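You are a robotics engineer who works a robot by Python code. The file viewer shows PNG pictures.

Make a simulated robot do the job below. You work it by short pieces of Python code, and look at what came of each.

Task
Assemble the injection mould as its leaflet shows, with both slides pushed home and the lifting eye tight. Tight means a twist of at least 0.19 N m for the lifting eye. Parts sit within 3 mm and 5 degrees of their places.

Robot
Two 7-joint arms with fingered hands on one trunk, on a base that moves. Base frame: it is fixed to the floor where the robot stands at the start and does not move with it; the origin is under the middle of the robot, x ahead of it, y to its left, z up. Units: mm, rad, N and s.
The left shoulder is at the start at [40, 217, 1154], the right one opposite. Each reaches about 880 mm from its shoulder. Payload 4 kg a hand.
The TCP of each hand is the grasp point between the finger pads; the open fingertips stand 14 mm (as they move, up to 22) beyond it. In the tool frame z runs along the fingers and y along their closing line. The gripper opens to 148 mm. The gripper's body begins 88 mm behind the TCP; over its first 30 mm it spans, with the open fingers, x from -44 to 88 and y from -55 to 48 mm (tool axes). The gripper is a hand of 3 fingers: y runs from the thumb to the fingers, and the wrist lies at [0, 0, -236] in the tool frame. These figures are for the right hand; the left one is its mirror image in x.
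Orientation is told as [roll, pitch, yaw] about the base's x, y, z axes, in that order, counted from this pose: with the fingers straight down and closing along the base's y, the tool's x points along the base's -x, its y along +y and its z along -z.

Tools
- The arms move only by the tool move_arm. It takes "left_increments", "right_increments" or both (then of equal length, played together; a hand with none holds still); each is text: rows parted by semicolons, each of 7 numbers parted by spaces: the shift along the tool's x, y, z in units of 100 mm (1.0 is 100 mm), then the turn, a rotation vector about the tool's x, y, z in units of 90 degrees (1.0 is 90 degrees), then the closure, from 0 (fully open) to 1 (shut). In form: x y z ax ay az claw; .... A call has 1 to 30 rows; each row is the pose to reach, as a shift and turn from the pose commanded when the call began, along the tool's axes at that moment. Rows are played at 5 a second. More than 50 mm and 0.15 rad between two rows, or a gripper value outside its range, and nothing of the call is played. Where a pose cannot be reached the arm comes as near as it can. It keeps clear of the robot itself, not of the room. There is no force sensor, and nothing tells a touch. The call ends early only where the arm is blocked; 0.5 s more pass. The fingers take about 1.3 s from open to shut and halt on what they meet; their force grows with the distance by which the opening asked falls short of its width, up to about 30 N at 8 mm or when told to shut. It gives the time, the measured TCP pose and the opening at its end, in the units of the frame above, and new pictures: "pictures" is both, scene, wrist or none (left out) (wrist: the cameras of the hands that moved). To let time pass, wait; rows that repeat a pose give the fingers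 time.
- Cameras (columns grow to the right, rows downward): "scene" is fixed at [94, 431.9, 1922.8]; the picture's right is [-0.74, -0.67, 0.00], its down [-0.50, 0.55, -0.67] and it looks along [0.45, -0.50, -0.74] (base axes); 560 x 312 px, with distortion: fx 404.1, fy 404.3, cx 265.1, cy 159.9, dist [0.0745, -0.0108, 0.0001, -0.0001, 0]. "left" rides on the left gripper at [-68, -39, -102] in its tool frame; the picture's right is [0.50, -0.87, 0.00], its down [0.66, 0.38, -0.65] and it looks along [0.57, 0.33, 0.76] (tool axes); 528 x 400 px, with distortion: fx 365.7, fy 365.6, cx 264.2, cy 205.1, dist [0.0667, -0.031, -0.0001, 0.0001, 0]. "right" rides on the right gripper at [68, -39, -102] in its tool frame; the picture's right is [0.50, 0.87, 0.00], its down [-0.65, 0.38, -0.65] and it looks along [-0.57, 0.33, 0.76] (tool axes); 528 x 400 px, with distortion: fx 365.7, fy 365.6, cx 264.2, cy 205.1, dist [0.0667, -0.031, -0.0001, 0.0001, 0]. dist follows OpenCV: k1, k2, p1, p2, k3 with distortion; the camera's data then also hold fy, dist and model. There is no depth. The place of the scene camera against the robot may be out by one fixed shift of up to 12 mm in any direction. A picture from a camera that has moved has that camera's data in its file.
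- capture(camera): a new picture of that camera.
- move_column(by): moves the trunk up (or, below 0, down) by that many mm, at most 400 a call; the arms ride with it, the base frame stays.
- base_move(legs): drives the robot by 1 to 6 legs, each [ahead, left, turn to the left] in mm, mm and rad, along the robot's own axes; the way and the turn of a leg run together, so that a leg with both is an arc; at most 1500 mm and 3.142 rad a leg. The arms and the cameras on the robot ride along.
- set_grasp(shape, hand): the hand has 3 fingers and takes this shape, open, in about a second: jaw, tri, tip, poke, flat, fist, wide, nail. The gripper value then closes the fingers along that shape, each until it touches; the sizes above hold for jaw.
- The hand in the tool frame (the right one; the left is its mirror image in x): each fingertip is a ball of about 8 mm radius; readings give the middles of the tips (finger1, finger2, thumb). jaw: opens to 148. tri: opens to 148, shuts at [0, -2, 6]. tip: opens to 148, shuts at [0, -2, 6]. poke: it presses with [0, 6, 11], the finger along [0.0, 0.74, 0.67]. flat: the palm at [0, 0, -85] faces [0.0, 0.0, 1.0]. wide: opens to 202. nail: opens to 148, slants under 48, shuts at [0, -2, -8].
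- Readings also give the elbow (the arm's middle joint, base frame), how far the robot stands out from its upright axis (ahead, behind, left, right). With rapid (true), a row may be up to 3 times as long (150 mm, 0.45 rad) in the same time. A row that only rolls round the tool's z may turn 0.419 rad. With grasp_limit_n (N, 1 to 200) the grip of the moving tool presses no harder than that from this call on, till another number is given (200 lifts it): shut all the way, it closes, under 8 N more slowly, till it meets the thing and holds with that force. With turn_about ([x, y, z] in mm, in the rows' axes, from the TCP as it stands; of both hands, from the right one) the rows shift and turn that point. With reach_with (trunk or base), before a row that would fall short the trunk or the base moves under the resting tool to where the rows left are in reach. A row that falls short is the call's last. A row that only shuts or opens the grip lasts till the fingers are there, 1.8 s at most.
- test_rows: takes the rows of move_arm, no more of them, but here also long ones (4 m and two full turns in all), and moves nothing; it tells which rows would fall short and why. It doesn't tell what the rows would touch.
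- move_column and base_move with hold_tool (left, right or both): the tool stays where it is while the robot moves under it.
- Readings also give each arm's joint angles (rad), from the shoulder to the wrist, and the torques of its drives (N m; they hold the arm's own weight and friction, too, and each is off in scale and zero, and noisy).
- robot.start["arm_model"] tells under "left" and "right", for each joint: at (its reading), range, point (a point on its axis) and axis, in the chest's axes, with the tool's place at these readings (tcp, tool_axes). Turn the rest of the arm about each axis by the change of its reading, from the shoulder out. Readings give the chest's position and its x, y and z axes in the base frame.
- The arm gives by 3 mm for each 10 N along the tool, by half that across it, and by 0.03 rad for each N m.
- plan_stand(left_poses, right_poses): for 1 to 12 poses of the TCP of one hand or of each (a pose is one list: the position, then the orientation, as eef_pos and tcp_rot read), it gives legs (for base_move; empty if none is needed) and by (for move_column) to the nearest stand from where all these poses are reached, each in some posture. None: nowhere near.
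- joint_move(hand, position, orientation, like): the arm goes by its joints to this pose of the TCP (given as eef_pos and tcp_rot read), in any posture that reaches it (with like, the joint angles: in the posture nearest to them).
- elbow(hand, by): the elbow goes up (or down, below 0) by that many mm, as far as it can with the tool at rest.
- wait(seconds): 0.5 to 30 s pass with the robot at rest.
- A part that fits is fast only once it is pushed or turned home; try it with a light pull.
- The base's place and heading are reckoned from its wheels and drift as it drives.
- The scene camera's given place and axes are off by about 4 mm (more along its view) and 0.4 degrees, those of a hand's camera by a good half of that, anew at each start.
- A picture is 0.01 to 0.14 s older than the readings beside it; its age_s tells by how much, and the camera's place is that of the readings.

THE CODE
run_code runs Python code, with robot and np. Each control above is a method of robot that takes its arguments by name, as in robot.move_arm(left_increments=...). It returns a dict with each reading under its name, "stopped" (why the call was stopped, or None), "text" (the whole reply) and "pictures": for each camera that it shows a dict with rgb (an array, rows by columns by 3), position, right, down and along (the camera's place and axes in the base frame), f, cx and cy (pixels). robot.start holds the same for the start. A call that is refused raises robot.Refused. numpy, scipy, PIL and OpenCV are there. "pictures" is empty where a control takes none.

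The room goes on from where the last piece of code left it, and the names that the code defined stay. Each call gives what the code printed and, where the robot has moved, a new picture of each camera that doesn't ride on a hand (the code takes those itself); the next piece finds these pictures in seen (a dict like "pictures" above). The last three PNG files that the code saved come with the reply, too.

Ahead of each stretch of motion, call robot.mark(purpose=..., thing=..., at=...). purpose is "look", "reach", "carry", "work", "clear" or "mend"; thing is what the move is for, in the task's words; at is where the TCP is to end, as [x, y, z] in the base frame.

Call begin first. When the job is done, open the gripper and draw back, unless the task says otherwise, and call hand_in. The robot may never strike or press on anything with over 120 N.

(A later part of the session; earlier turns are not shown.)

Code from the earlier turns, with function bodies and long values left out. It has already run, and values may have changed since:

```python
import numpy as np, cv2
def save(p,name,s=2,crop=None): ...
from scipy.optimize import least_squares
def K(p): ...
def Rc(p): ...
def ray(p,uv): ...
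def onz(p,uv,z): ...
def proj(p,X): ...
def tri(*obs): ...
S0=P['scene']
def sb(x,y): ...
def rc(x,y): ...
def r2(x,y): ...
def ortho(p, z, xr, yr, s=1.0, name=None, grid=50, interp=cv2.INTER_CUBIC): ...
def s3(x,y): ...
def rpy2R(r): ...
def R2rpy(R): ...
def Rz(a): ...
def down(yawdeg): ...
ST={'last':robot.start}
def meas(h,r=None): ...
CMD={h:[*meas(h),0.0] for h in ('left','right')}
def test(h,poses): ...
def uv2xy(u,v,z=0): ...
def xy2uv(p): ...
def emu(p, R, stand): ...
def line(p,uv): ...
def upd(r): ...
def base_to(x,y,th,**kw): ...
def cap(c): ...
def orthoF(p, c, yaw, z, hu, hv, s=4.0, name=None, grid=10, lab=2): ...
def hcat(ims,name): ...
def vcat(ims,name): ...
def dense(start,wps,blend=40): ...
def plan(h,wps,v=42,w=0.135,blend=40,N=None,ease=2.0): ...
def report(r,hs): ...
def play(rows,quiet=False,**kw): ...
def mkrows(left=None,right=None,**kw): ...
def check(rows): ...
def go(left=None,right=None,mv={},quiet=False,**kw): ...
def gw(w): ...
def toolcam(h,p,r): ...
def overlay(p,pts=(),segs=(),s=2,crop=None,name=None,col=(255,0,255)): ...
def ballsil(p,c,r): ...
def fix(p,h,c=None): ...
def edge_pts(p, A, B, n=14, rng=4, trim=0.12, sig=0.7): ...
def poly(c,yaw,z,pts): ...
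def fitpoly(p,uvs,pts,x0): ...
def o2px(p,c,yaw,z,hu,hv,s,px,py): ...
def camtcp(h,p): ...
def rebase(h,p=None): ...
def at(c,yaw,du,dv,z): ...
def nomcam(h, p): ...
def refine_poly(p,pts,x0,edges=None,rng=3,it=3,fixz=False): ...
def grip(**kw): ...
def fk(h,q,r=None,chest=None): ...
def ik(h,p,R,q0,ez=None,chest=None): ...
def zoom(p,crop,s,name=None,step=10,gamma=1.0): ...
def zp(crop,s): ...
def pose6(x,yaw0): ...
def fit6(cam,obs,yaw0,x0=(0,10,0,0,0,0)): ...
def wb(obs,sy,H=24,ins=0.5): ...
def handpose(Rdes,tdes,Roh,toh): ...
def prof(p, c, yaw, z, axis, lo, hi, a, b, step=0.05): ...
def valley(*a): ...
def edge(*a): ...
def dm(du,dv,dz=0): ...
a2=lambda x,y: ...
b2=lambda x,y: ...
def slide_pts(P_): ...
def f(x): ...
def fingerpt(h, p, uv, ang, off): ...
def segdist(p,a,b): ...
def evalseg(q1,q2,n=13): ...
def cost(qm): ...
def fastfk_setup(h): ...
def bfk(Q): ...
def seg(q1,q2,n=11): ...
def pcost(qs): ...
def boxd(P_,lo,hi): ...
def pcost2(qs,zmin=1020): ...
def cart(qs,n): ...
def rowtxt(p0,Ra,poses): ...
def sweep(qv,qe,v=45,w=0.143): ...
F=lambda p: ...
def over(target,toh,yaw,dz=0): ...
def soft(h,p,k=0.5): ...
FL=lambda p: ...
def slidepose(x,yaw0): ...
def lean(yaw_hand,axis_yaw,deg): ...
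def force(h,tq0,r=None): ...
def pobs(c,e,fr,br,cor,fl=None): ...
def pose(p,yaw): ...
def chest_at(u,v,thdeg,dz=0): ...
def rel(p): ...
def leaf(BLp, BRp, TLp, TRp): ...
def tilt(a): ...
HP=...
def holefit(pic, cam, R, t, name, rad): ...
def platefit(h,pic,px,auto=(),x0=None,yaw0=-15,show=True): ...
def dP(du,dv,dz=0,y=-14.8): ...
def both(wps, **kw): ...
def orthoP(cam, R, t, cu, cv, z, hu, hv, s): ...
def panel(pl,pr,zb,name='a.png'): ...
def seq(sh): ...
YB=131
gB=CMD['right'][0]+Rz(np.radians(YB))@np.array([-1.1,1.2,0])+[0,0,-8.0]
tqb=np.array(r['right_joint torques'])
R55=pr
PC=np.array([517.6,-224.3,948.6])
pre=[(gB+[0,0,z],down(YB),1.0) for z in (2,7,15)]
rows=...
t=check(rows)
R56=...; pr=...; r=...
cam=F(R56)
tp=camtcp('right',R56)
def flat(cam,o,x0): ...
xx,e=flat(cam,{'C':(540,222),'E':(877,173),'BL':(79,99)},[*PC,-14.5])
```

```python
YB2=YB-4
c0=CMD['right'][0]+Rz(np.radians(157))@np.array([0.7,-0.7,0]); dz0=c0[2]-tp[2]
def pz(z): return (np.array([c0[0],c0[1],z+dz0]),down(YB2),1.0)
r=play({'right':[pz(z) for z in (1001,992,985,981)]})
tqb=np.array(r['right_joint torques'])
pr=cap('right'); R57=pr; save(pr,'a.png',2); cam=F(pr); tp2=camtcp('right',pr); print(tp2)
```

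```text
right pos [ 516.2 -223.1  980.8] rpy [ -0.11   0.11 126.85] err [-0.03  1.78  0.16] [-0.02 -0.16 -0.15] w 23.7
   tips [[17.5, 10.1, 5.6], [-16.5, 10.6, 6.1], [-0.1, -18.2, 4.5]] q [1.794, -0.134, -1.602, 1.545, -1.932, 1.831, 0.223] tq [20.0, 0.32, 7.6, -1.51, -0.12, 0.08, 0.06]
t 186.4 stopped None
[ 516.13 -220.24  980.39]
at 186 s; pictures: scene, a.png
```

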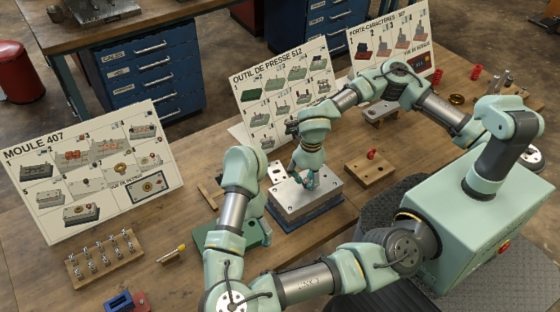

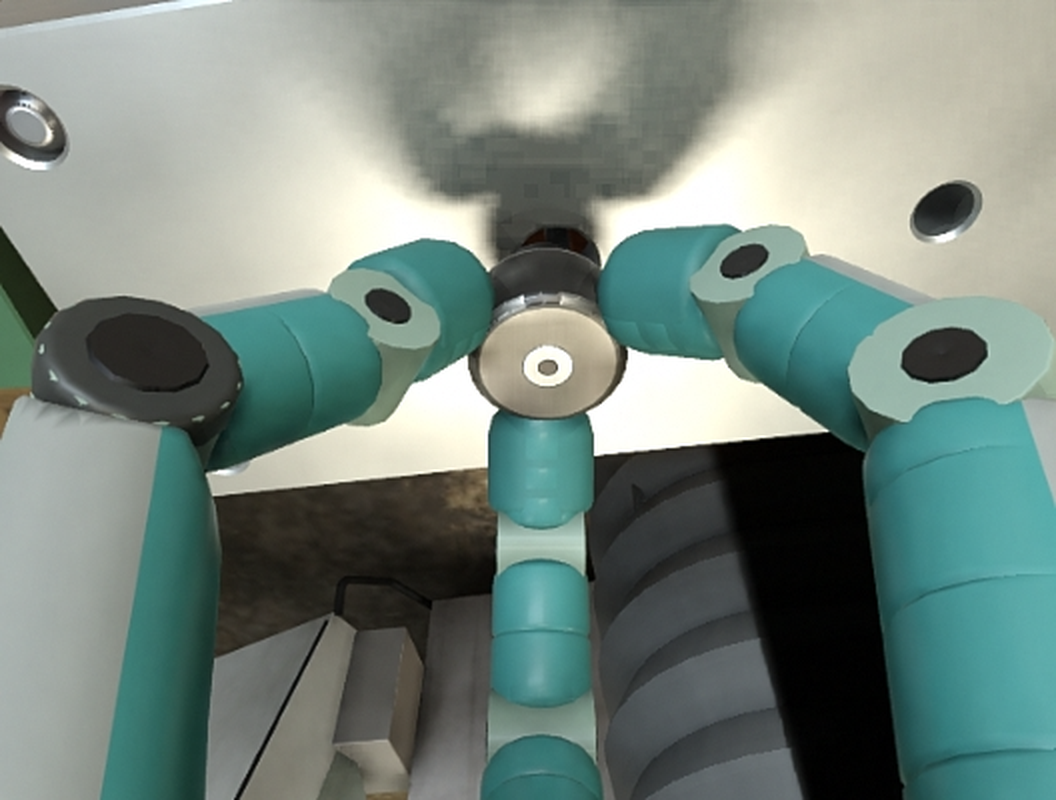

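```python
xx,e=flat(cam,{'E':(946,211),'BL':(24,127),'FL':(228,462)},[*PC,-14.5]); print(xx,e)
xx,e=flat(cam,{'E':(946,211),'BL':(24,127),'C':(555,267)},[*PC,-14.5]); print(xx,e)
print(Rz(np.radians(-157))@(xx[:3]-tp2))
hcat([orthoF(cam,tp2,157,z,20,20,12,grid=5) for z in (tp2[2]-2.7,xx[2])]+[zoom(pr,(235,100,320,160),8,gamma=0.6)],'b.png')
```

```text
[ 515.76 -224.72  947.62  -14.08] 3.134309845335565
[ 515.97 -224.37  947.31  -14.41] 0.897633308251784
[ -1.46   3.87 -33.08]
at 186 s; pictures: b.png
```

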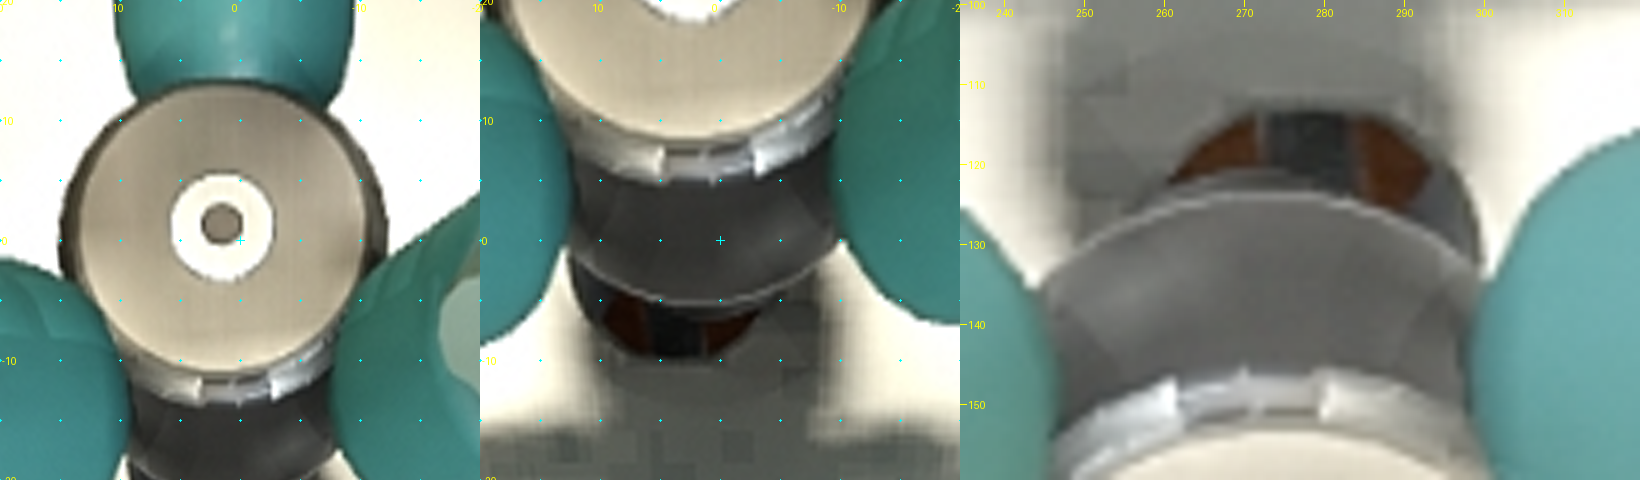

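```python
c0=c0+Rz(np.radians(157))@np.array([-2.1,2.6,0])
r=play({'right':[pz(z) for z in (980.5,979.5)]})
pr=cap('right'); R58=pr; cam=F(pr); tp2=camtcp('right',pr); print(tp2)
hcat([orthoF(cam,tp2,157,z,20,20,12,grid=5) for z in (tp2[2]-2.7,tp2[2]-31.5)]+[zoom(pr,(235,100,320,160),8,gamma=0.6)],'b.png')
```

```text
right pos [ 518.1 -227.7  979.9] rpy [ -0.11   0.11 126.97] err [0.95 0.4  0.76] [-0.02 -0.16 -0.03] w 23.7
   tips [[17.5, 10.1, 5.6], [-16.5, 10.6, 6.1], [-0.1, -18.2, 4.5]] q [1.791, -0.126, -1.606, 1.548, -1.934, 1.827, 0.22] tq [21.09, 0.11, 8.06, -1.59, -0.23, 0.05, 0.1]
t 187.1 stopped None
[ 518.17 -225.58  979.69]
at 187 s; pictures: scene, b.png
```

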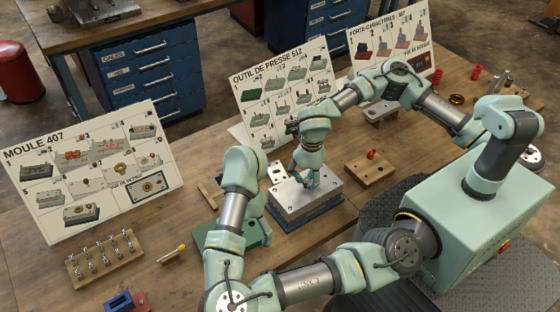

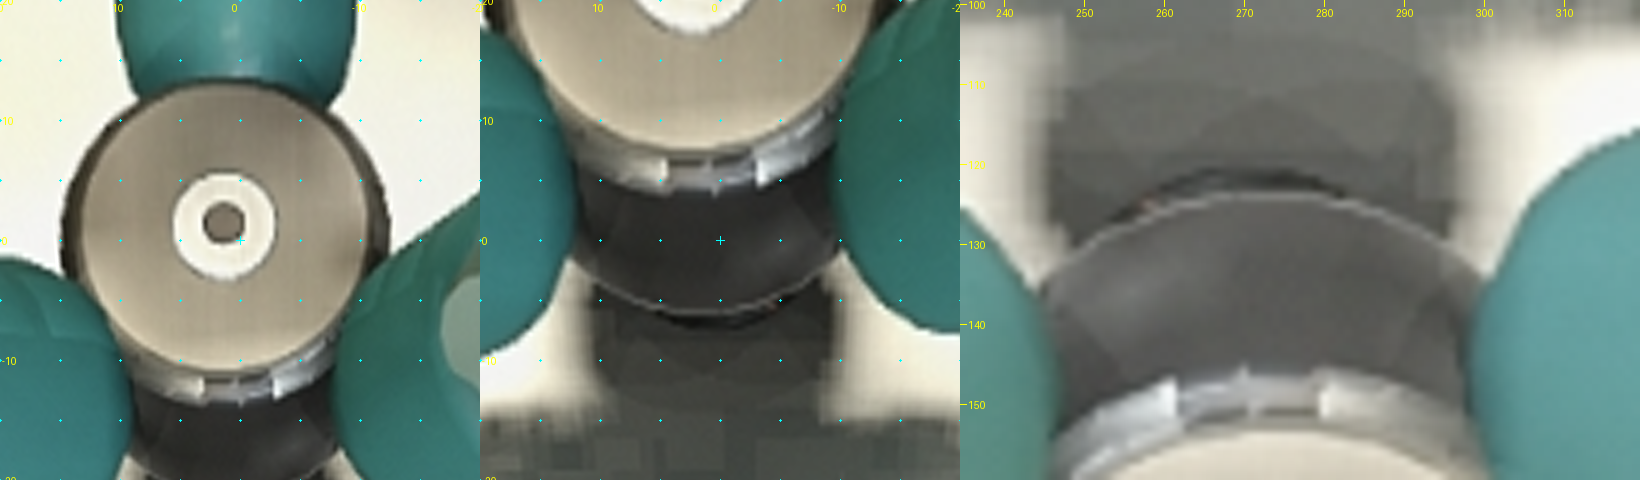

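```python
tqb=np.array(ST['last']['right_joint torques'])
c0=c0+Rz(np.radians(157))@np.array([0.4,-0.5,0])
r=play({'right':[pz(z) for z in (978,975.5,972.5,969.5,967,965.5)]})
pr=cap('right'); R59=pr; cam=F(pr); tp2=camtcp('right',pr); print(tp2,force('right',tqb)); save(pr,'a.png',2)
hcat([orthoF(cam,tp2,157,z,20,20,12,grid=5) for z in (tp2[2]-2.7,tp2[2]-17.5)]+[zoom(pr,(235,100,320,160),8,gamma=0.6)],'b.png')
```

```text
right pos [ 517.2 -225.6  967.2] rpy [ -0.11   0.23 126.97] err [0.23 1.88 2.06] [-0.11 -0.23 -0.03] w 23.4
   tips [[16.6, 11.0, 4.8], [-16.5, 10.6, 6.1], [-0.1, -18.2, 4.5]] q [1.768, -0.131, -1.621, 1.553, -1.948, 1.81, 0.236] tq [20.31, 0.03, 8.04, -1.39, -0.25, -0.11, 0.14]
t 188.4 stopped None
[ 519.   -223.95  966.15] [ 0.17  0.87 -1.33]
at 188 s; pictures: scene, a.png, b.png
```

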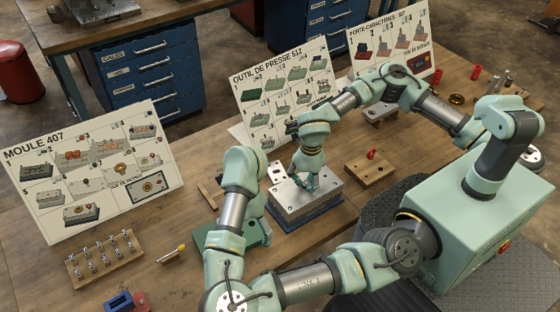

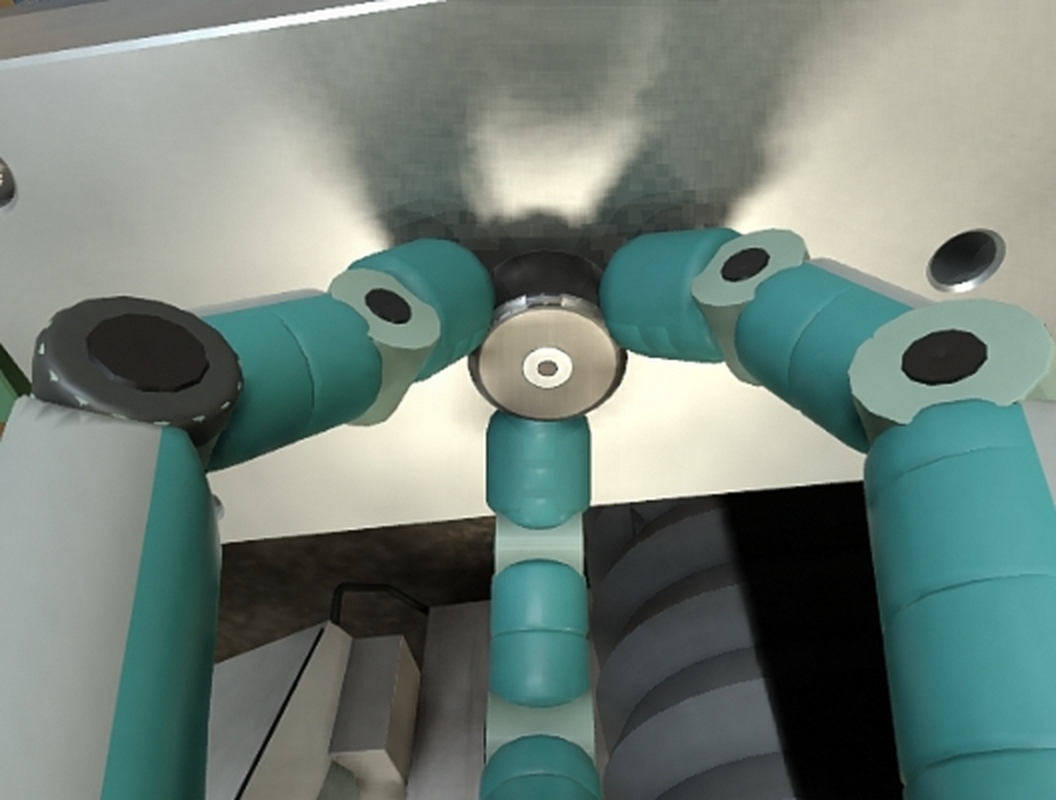

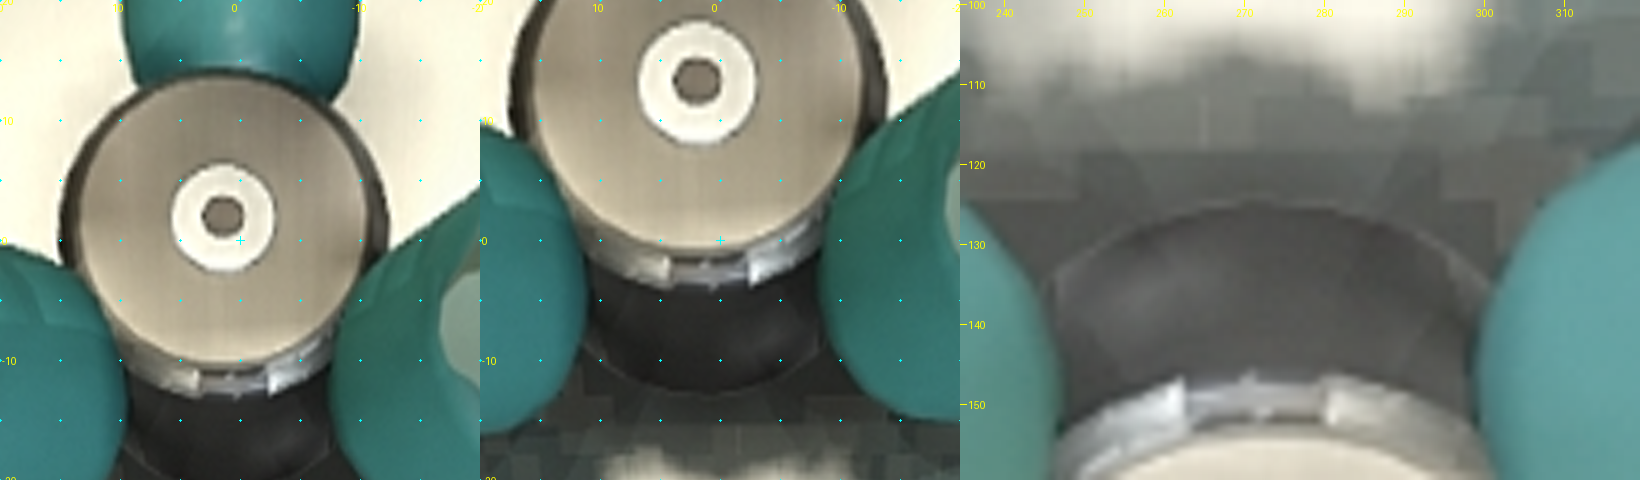

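```python
robot.mark(purpose='work',thing='sprue bush',at=[float(x) for x in pz(961.5)[0]])
r=play({'right':[pz(z) for z in (964,962.3,961)]})
pr=cap('right'); R60=pr; cam=F(pr); tp2=camtcp('right',pr); print(tp2,force('right',tqb)); save(pr,'a.png',2)
```

```text
right pos [ 517.8 -226.4  966.3] rpy [ -0.29   0.29 126.97] err [0.83 1.08 5.66] [-0.06 -0.4  -0.03] w 23.8
   tips [[16.3, 10.2, 5.4], [-16.5, 10.6, 6.1], [-0.1, -18.2, 4.5]] q [1.765, -0.131, -1.621, 1.552, -1.951, 1.806, 0.239] tq [15.77, -2.1, 4.3, -1.22, -0.15, -0.36, -0.01]
t 189.3 stopped None
[ 518.6  -224.94  964.77] [  0.18   2.62 -14.64]
at 189 s; pictures: scene, a.png
```

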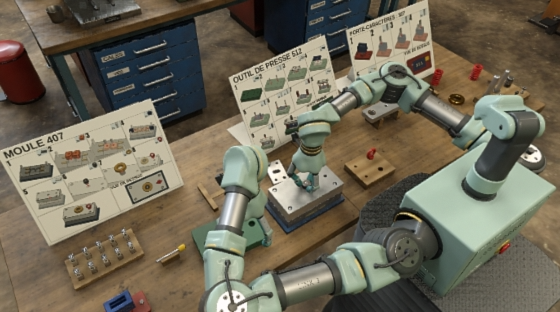

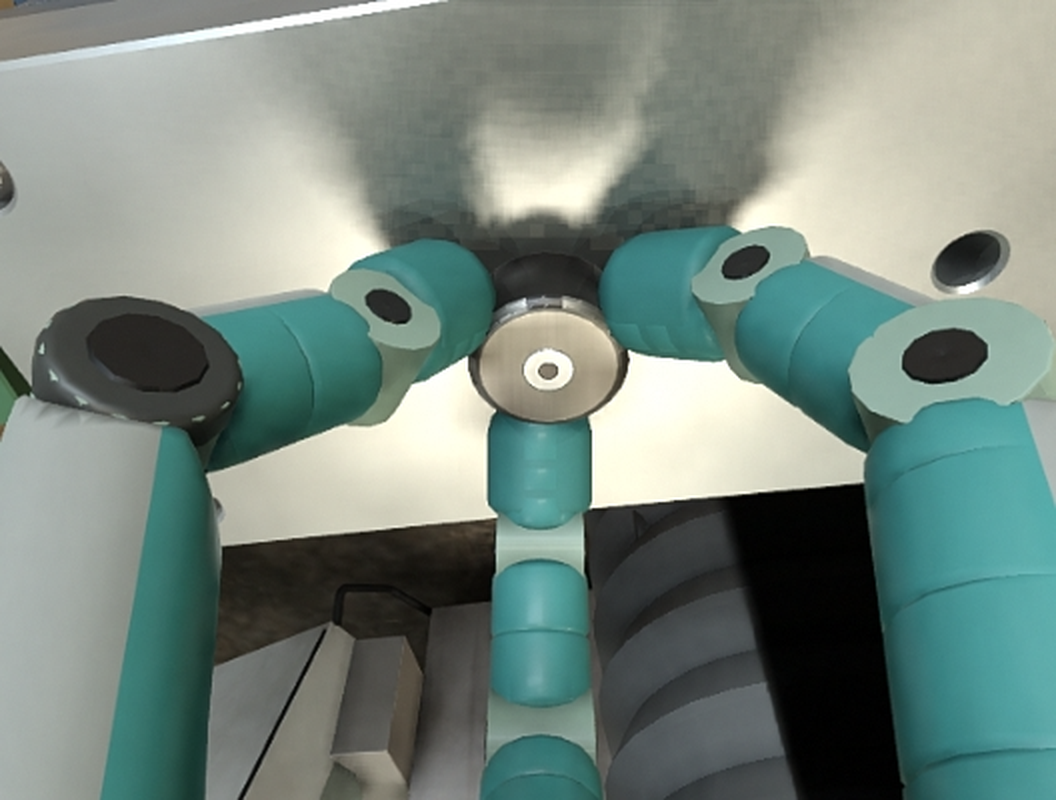

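```python
robot.mark(purpose='clear',thing='sprue bush',at=[float(x) for x in pz(1010)[0]])
r=play({'right':[pz(965),(pz(966.5)[0],down(YB2),gw(44))]},quiet=True)
r=go(right=[(pz(1000)[0],down(YB2),gw(56)),(pz(1012)[0]+dP(0,-35),down(YB2-8),gw(66))],blend=15)
pr=cap('right'); R61=pr; save(pr,'a.png',2)
ps=cap('scene'); zoom(ps,(400,40,560,150),8,'b.png',gamma=0.8)
```

```text
right pos [ 506.7 -258.9 1010.8] rpy [ -0.17   0.17 119.06] err [-1.33  2.42 -0.84] [-0.07 -0.23  0.06] w 66.1
   tips [[35.0, 20.3, 6.3], [-34.9, 20.2, 5.7], [0.4, -41.2, 5.2]] q [1.833, -0.031, -1.552, 1.651, -1.923, 1.894, 0.347] tq [21.41, -0.46, 7.8, -2.34, -0.14, 0.1, 0.04]
t 192.5 stopped None
at 193 s; pictures: scene, a.png, b.png
```

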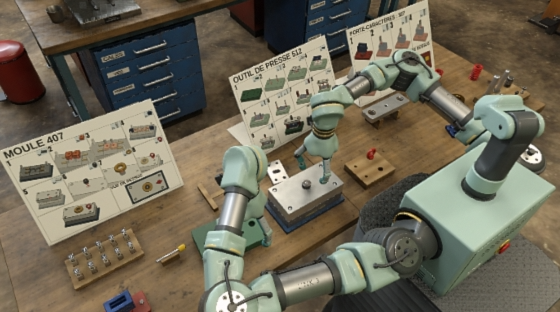

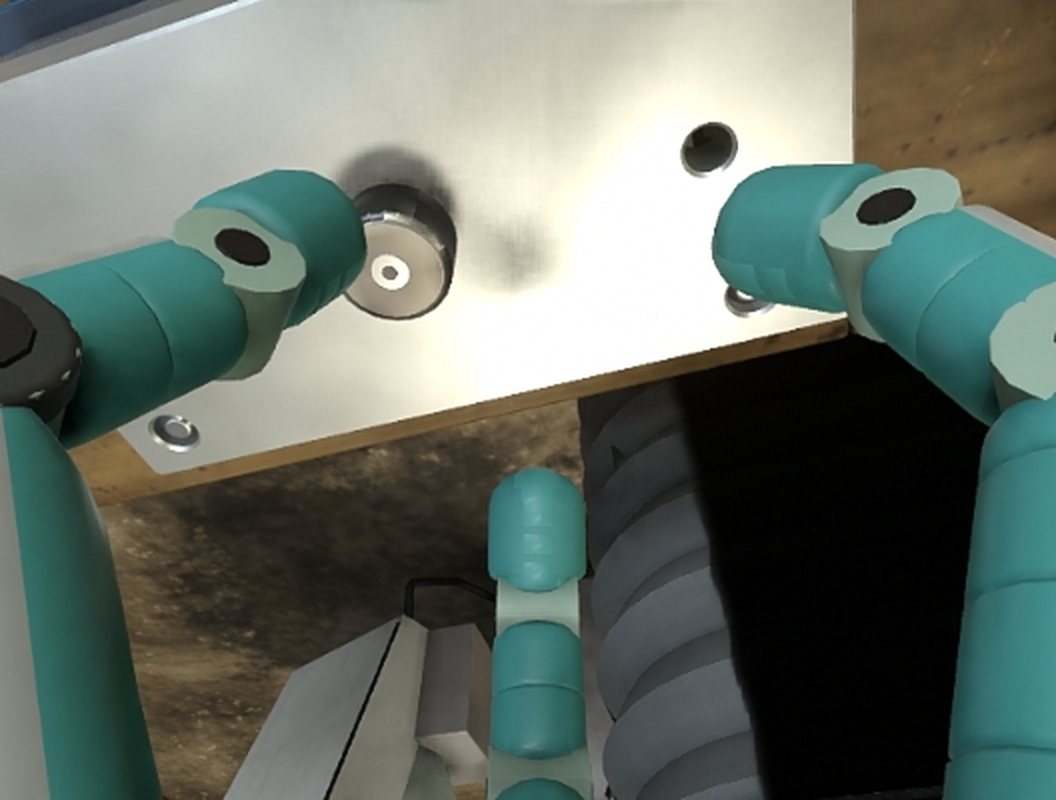

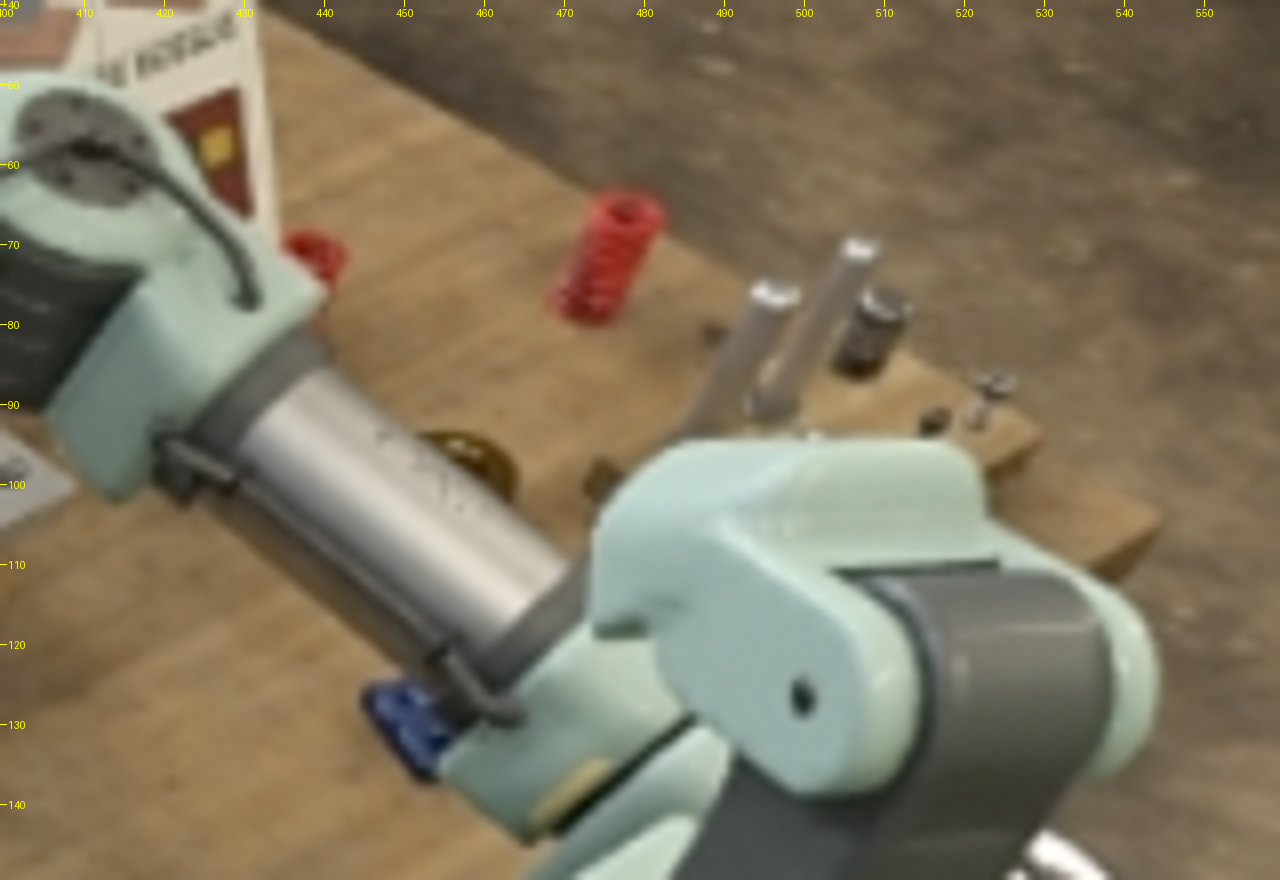

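```python
cam=F(R61)
xx,e=flat(cam,{'E':(709,149),'FL':(175,433),'cFL':(157,474),'FR':(750,298)},[*PC,-14.5]); print(xx,e)
zs=np.arange(955,972,0.25); dd=[np.linalg.norm(onz(cam,r2(390,272),z)[:2]-xx[:2]) for z in zs]; print('bush top above plate',zs[int(np.argmin(dd))]-xx[2],min(dd))
print('shank tip to hole:',)
hcat([zoom(R61,(160,60,245,170),7,gamma=0.8),zoom(S0,(425,60,535,150),8)],'a.png')
for n,px,z in (('ring',(456.3,98.5),868),('spring1',(434,83),861),('spring2',(472.5,77.5),861),('pillar1',(485.5,96),888),('pillar2',(496,90),888),('block corner',(473,98),888),('block corner2',(496,111),888),('T',(428,96),861),('blue',(461,128),870),('bush0',(380,166),905.5),('eye',(370,156),892)):
    p=onz(ps,px,z); print(n,np.round(p),np.round(xy2uv(p)))
```

```text
[ 516.98 -224.4   949.2   -14.44] 1.5729455668709136
bush top above plate 16.04968483936011 0.2490827856357021
shank tip to hole:
ring [  385. -1033.   868.] [ 623. -909.  868.]
spring1 [  500. -1078.   861.] [ 746. -926.  861.]
spring2 [  398. -1217.   861.] [  681. -1084.   861.]
pillar1 [  303. -1092.   888.] [ 558. -987.  888.]
pillar2 [  288. -1155.   888.] [  559. -1051.   888.]
block corner [  333. -1050.   888.] [ 577. -938.  888.]
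block corner2 [  238. -1031.   888.] [ 480. -942.  888.]
T [ 478. -984.  861.] [ 702. -839.  861.]
blue [ 297. -880.  870.] [ 501. -782.  870.]
bush0 [ 407. -486.  905.] [ 512. -373.  905.]
eye [ 460. -515.  892.] [ 571. -389.  892.]
at 193 s; pictures: a.png
```

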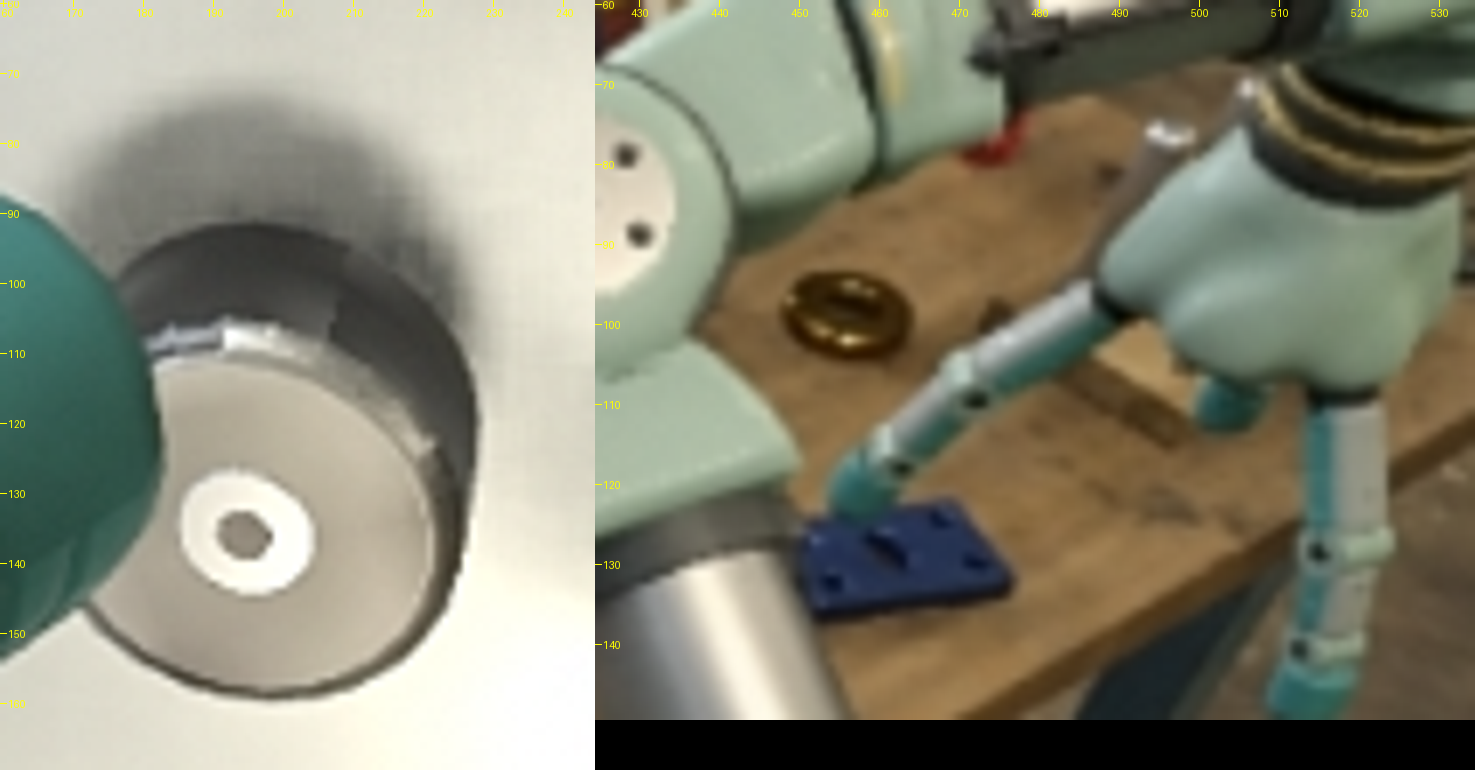

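```python
RG=np.array([385.,-1028.,861.5]); YG=108
robot.mark(purpose='reach',thing='locating ring',at=[385.,-1028.,880.])
r=go(right=[(RG+dP(-20,170,140),down(YG+3),gw(82)),(RG+[0,0,85],down(YG),gw(86))],blend=60,v=46)
if r:
    pr=cap('right'); R62=pr; save(pr,'a.png',2); tp=camtcp('right',pr)
    orthoF(F(pr),RG,YG+30,875,80,90,5,'b.png')
```

```text
right pos [  384.6 -1025.7   946.6] rpy [  0.     0.23 108.12] err [-0.4  2.3  0.1] [-0.22 -0.07  0.12] w 84.1
   tips [[44.0, 25.4, 5.1], [-42.9, 25.8, 5.5], [-0.4, -49.6, 4.8]] q [1.883, 1.223, -1.965, 0.93, -2.028, 1.88, -1.456] tq [15.58, -6.13, 6.37, -0.97, -0.19, 0.08, 0.15]
t 197.8 stopped None
at 198 s; pictures: scene, a.png, b.png
```

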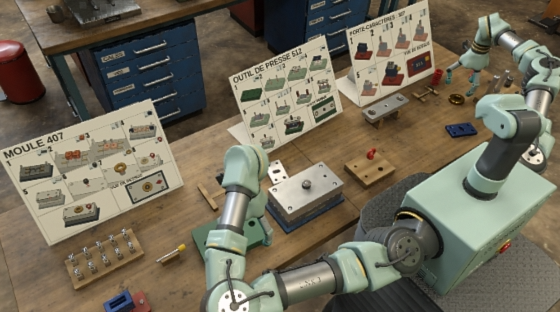

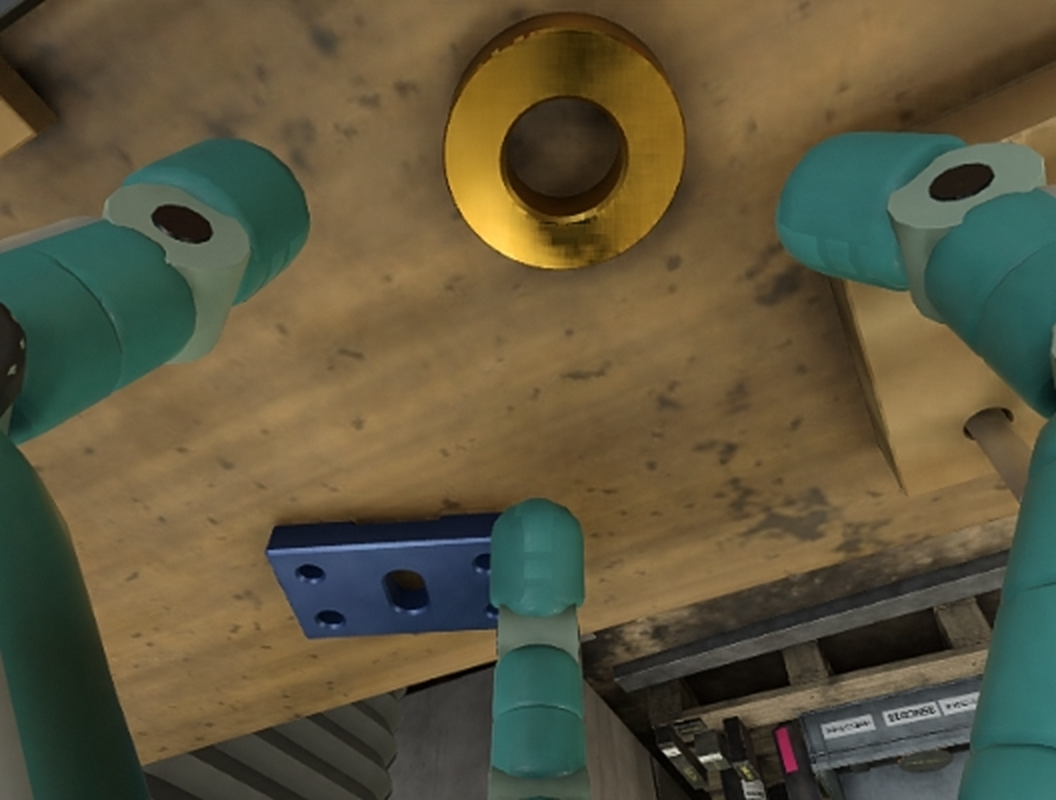

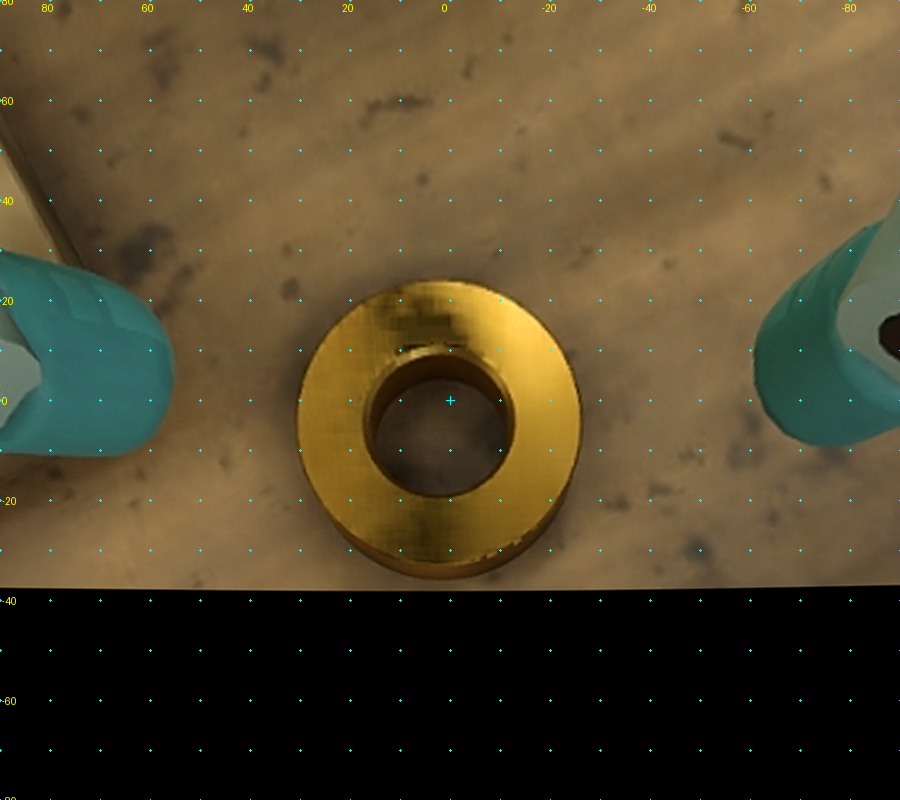

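```python
RG2=RG+Rz(np.radians(YG+30))@np.array([-3.4,2.2,0]); print(RG2,tp,CMD['right'][0])
gG=RG2+0.5*(CMD['right'][0]-tp); gG[2]=881.5
r=go(right=[(gG+[0,0,30],down(YG),gw(78)),(gG,down(YG),gw(70))],blend=15)
tqb=np.array(r['right_joint torques'])
pr=cap('right'); R63=pr; save(pr,'a.png',2); tp=camtcp('right',pr); print(tp)
hcat([orthoF(F(pr),tp,YG+30,z,45,45,6,grid=5) for z in (873,861.5)],'b.png')
```

```text
[  386.05 -1031.91   861.5 ] [  386.27 -1023.39   947.43] [  385.  -1028.    946.5]
right pos [  385.6 -1033.6   882.7] rpy [  0.     0.23 108.12] err [0.18 0.62 1.2 ] [-0.22 -0.07  0.12] w 69.0
   tips [[37.1, 21.3, 5.7], [-36.5, 21.3, 5.8], [0.4, -43.7, 5.9]] q [1.677, 1.204, -1.908, 0.86, -1.901, 1.693, -1.419] tq [15.18, -3.01, 5.96, -1.37, -0.17, -0.03, 0.14]
t 199.2 stopped None
[  386.67 -1032.29   882.03]
at 199 s; pictures: scene, a.png, b.png
```

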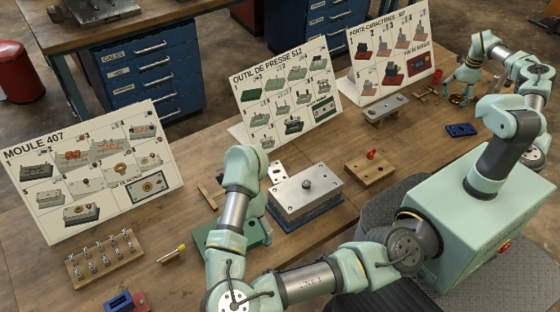

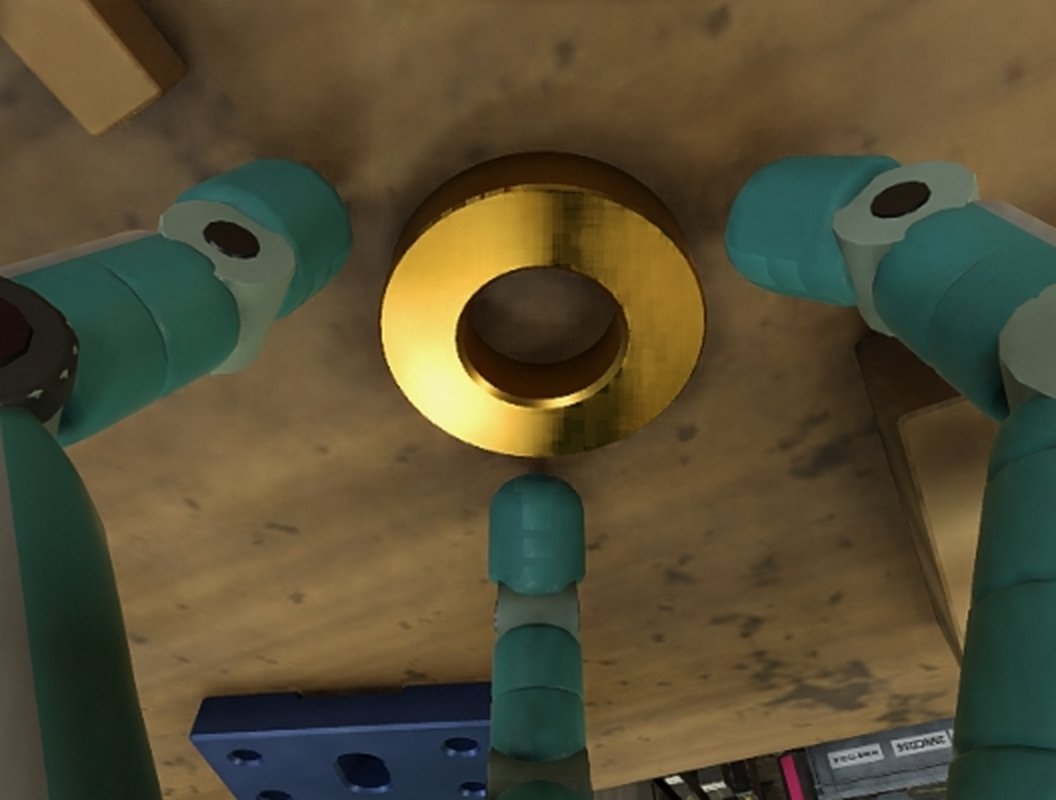

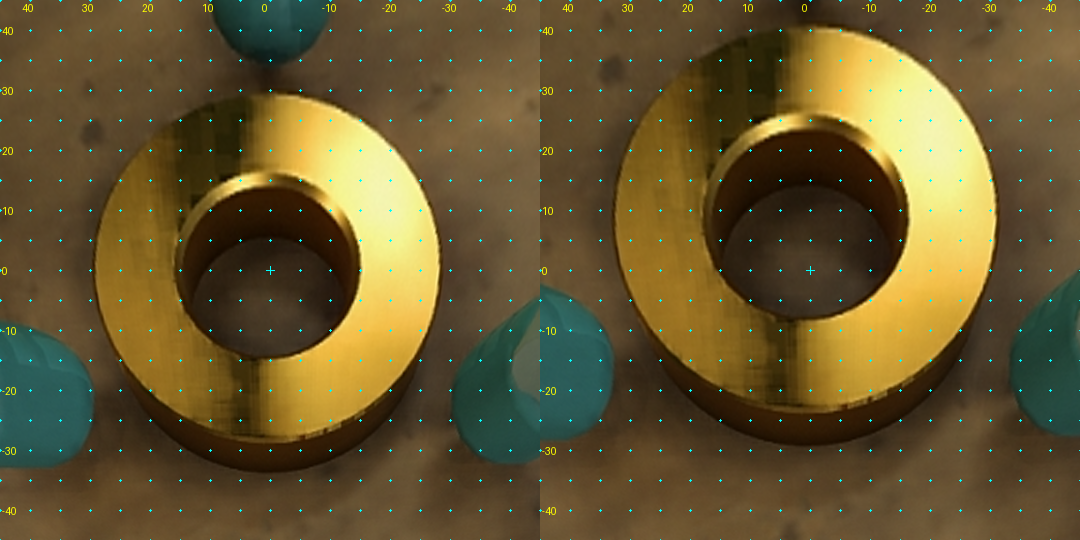

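```python
gG2=gG+[0,0,-4.0]
r=play({'right':[(gG+[0,0,-2],down(YG),gw(66)),(gG2,down(YG),gw(64))]})
print(force('right',tqb))
r=play({'right':[(gG2,down(YG),1.0)]*3},grasp_limit_n=12)
pr=cap('right'); R64=pr; save(pr,'a.png',2); tp=camtcp('right',pr); print(tp,force('right',tqb))
hcat([orthoF(F(pr),tp,YG+30,z,45,45,6,grid=5) for z in (873,861.5)],'b.png')
```

```text
right pos [  386.3 -1033.8   877.4] rpy [  0.     0.23 108.12] err [ 0.88  0.42 -0.1 ] [-0.22 -0.07  0.12] w 62.7
   tips [[34.9, 19.1, 6.1], [-35.1, 19.7, 5.9], [-0.5, -40.1, 6.2]] q [1.665, 1.203, -1.904, 0.859, -1.894, 1.681, -1.414] tq [14.94, -2.83, 6.08, -1.59, -0.19, -0.05, 0.13]
t 200.2 stopped None
[-0.05 -0.13 -0.04]
right pos [  386.2 -1034.3   877. ] rpy [  0.     0.23 108.12] err [ 0.78 -0.08 -0.5 ] [-0.22 -0.07  0.12] w 51.1
   tips [[29.3, 16.8, 5.9], [-28.6, 16.1, 5.7], [0.5, -31.8, 6.0]] q [1.665, 1.203, -1.904, 0.859, -1.894, 1.681, -1.415] tq [17.14, -2.91, 6.33, -1.62, -0.2, 0.1, 0.14]
t 202.6 stopped None
[  387.77 -1032.19   877.93] [-0.82  0.36  4.37]
at 203 s; pictures: scene, a.png, b.png
```

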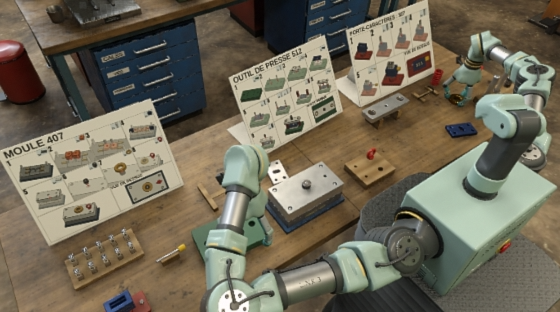

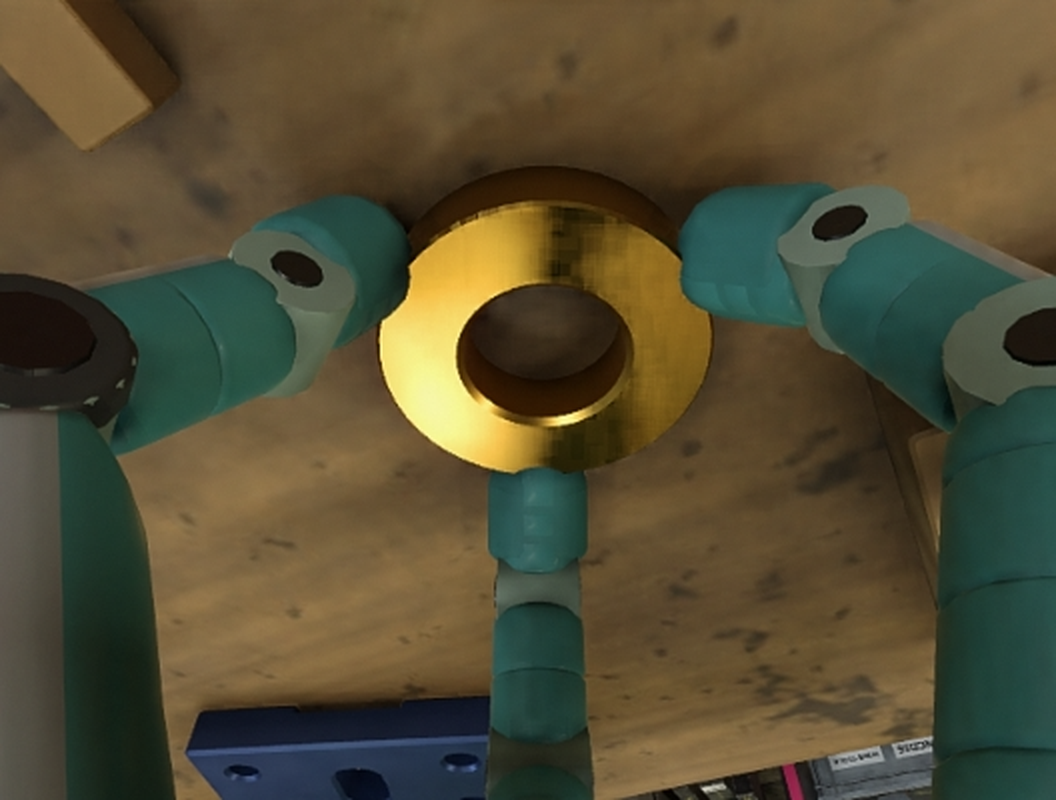

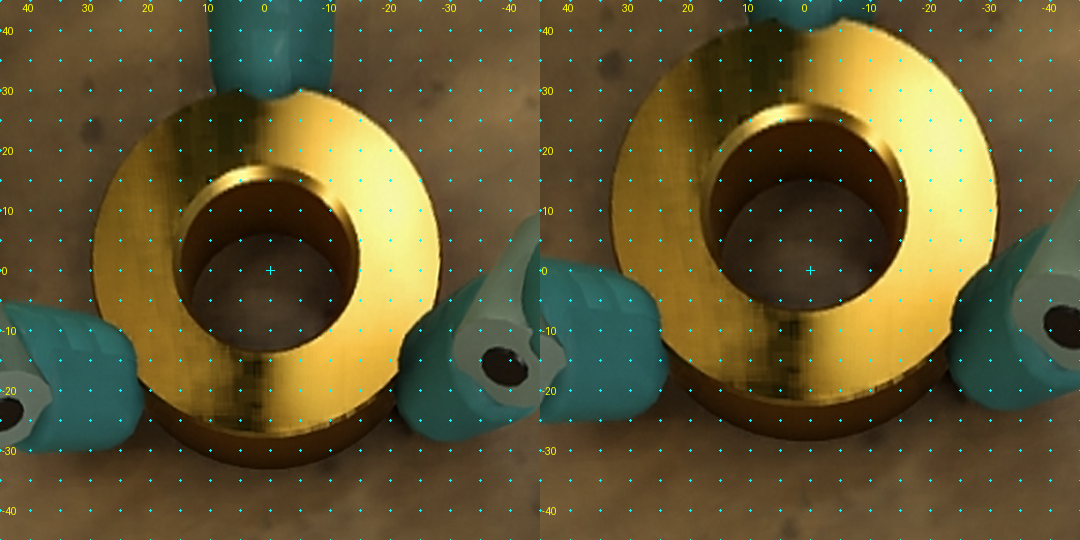

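```python
robot.mark(purpose='carry',thing='locating ring',at=[517.5,-224.5,966.])
r=play({'right':[(gG2+[0,0,z],down(YG),1.0) for z in (1.5,4.5,8)]})
pr=cap('right'); R65=pr; save(pr,'a.png',2); tp=camtcp('right',pr); print(tp,force('right',tqb))
hcat([zoom(p,(175,70,375,250),3) for p in (R64,R65)],'b.png')
```

```text
right pos [  385.9 -1031.7   886.9] rpy [  0.     0.23 108.12] err [0.48 2.52 1.4 ] [-0.22 -0.07  0.12] w 51.1
   tips [[29.3, 16.8, 5.9], [-28.6, 16.1, 5.7], [0.5, -31.8, 6.0]] q [1.689, 1.208, -1.908, 0.873, -1.913, 1.705, -1.415] tq [16.97, -4.03, 6.24, -2.01, -0.17, 0.1, 0.04]
t 203.7 stopped None
[  388.17 -1031.19   886.43] [-0.52  0.39  4.03]
at 204 s; pictures: scene, a.png, b.png
```

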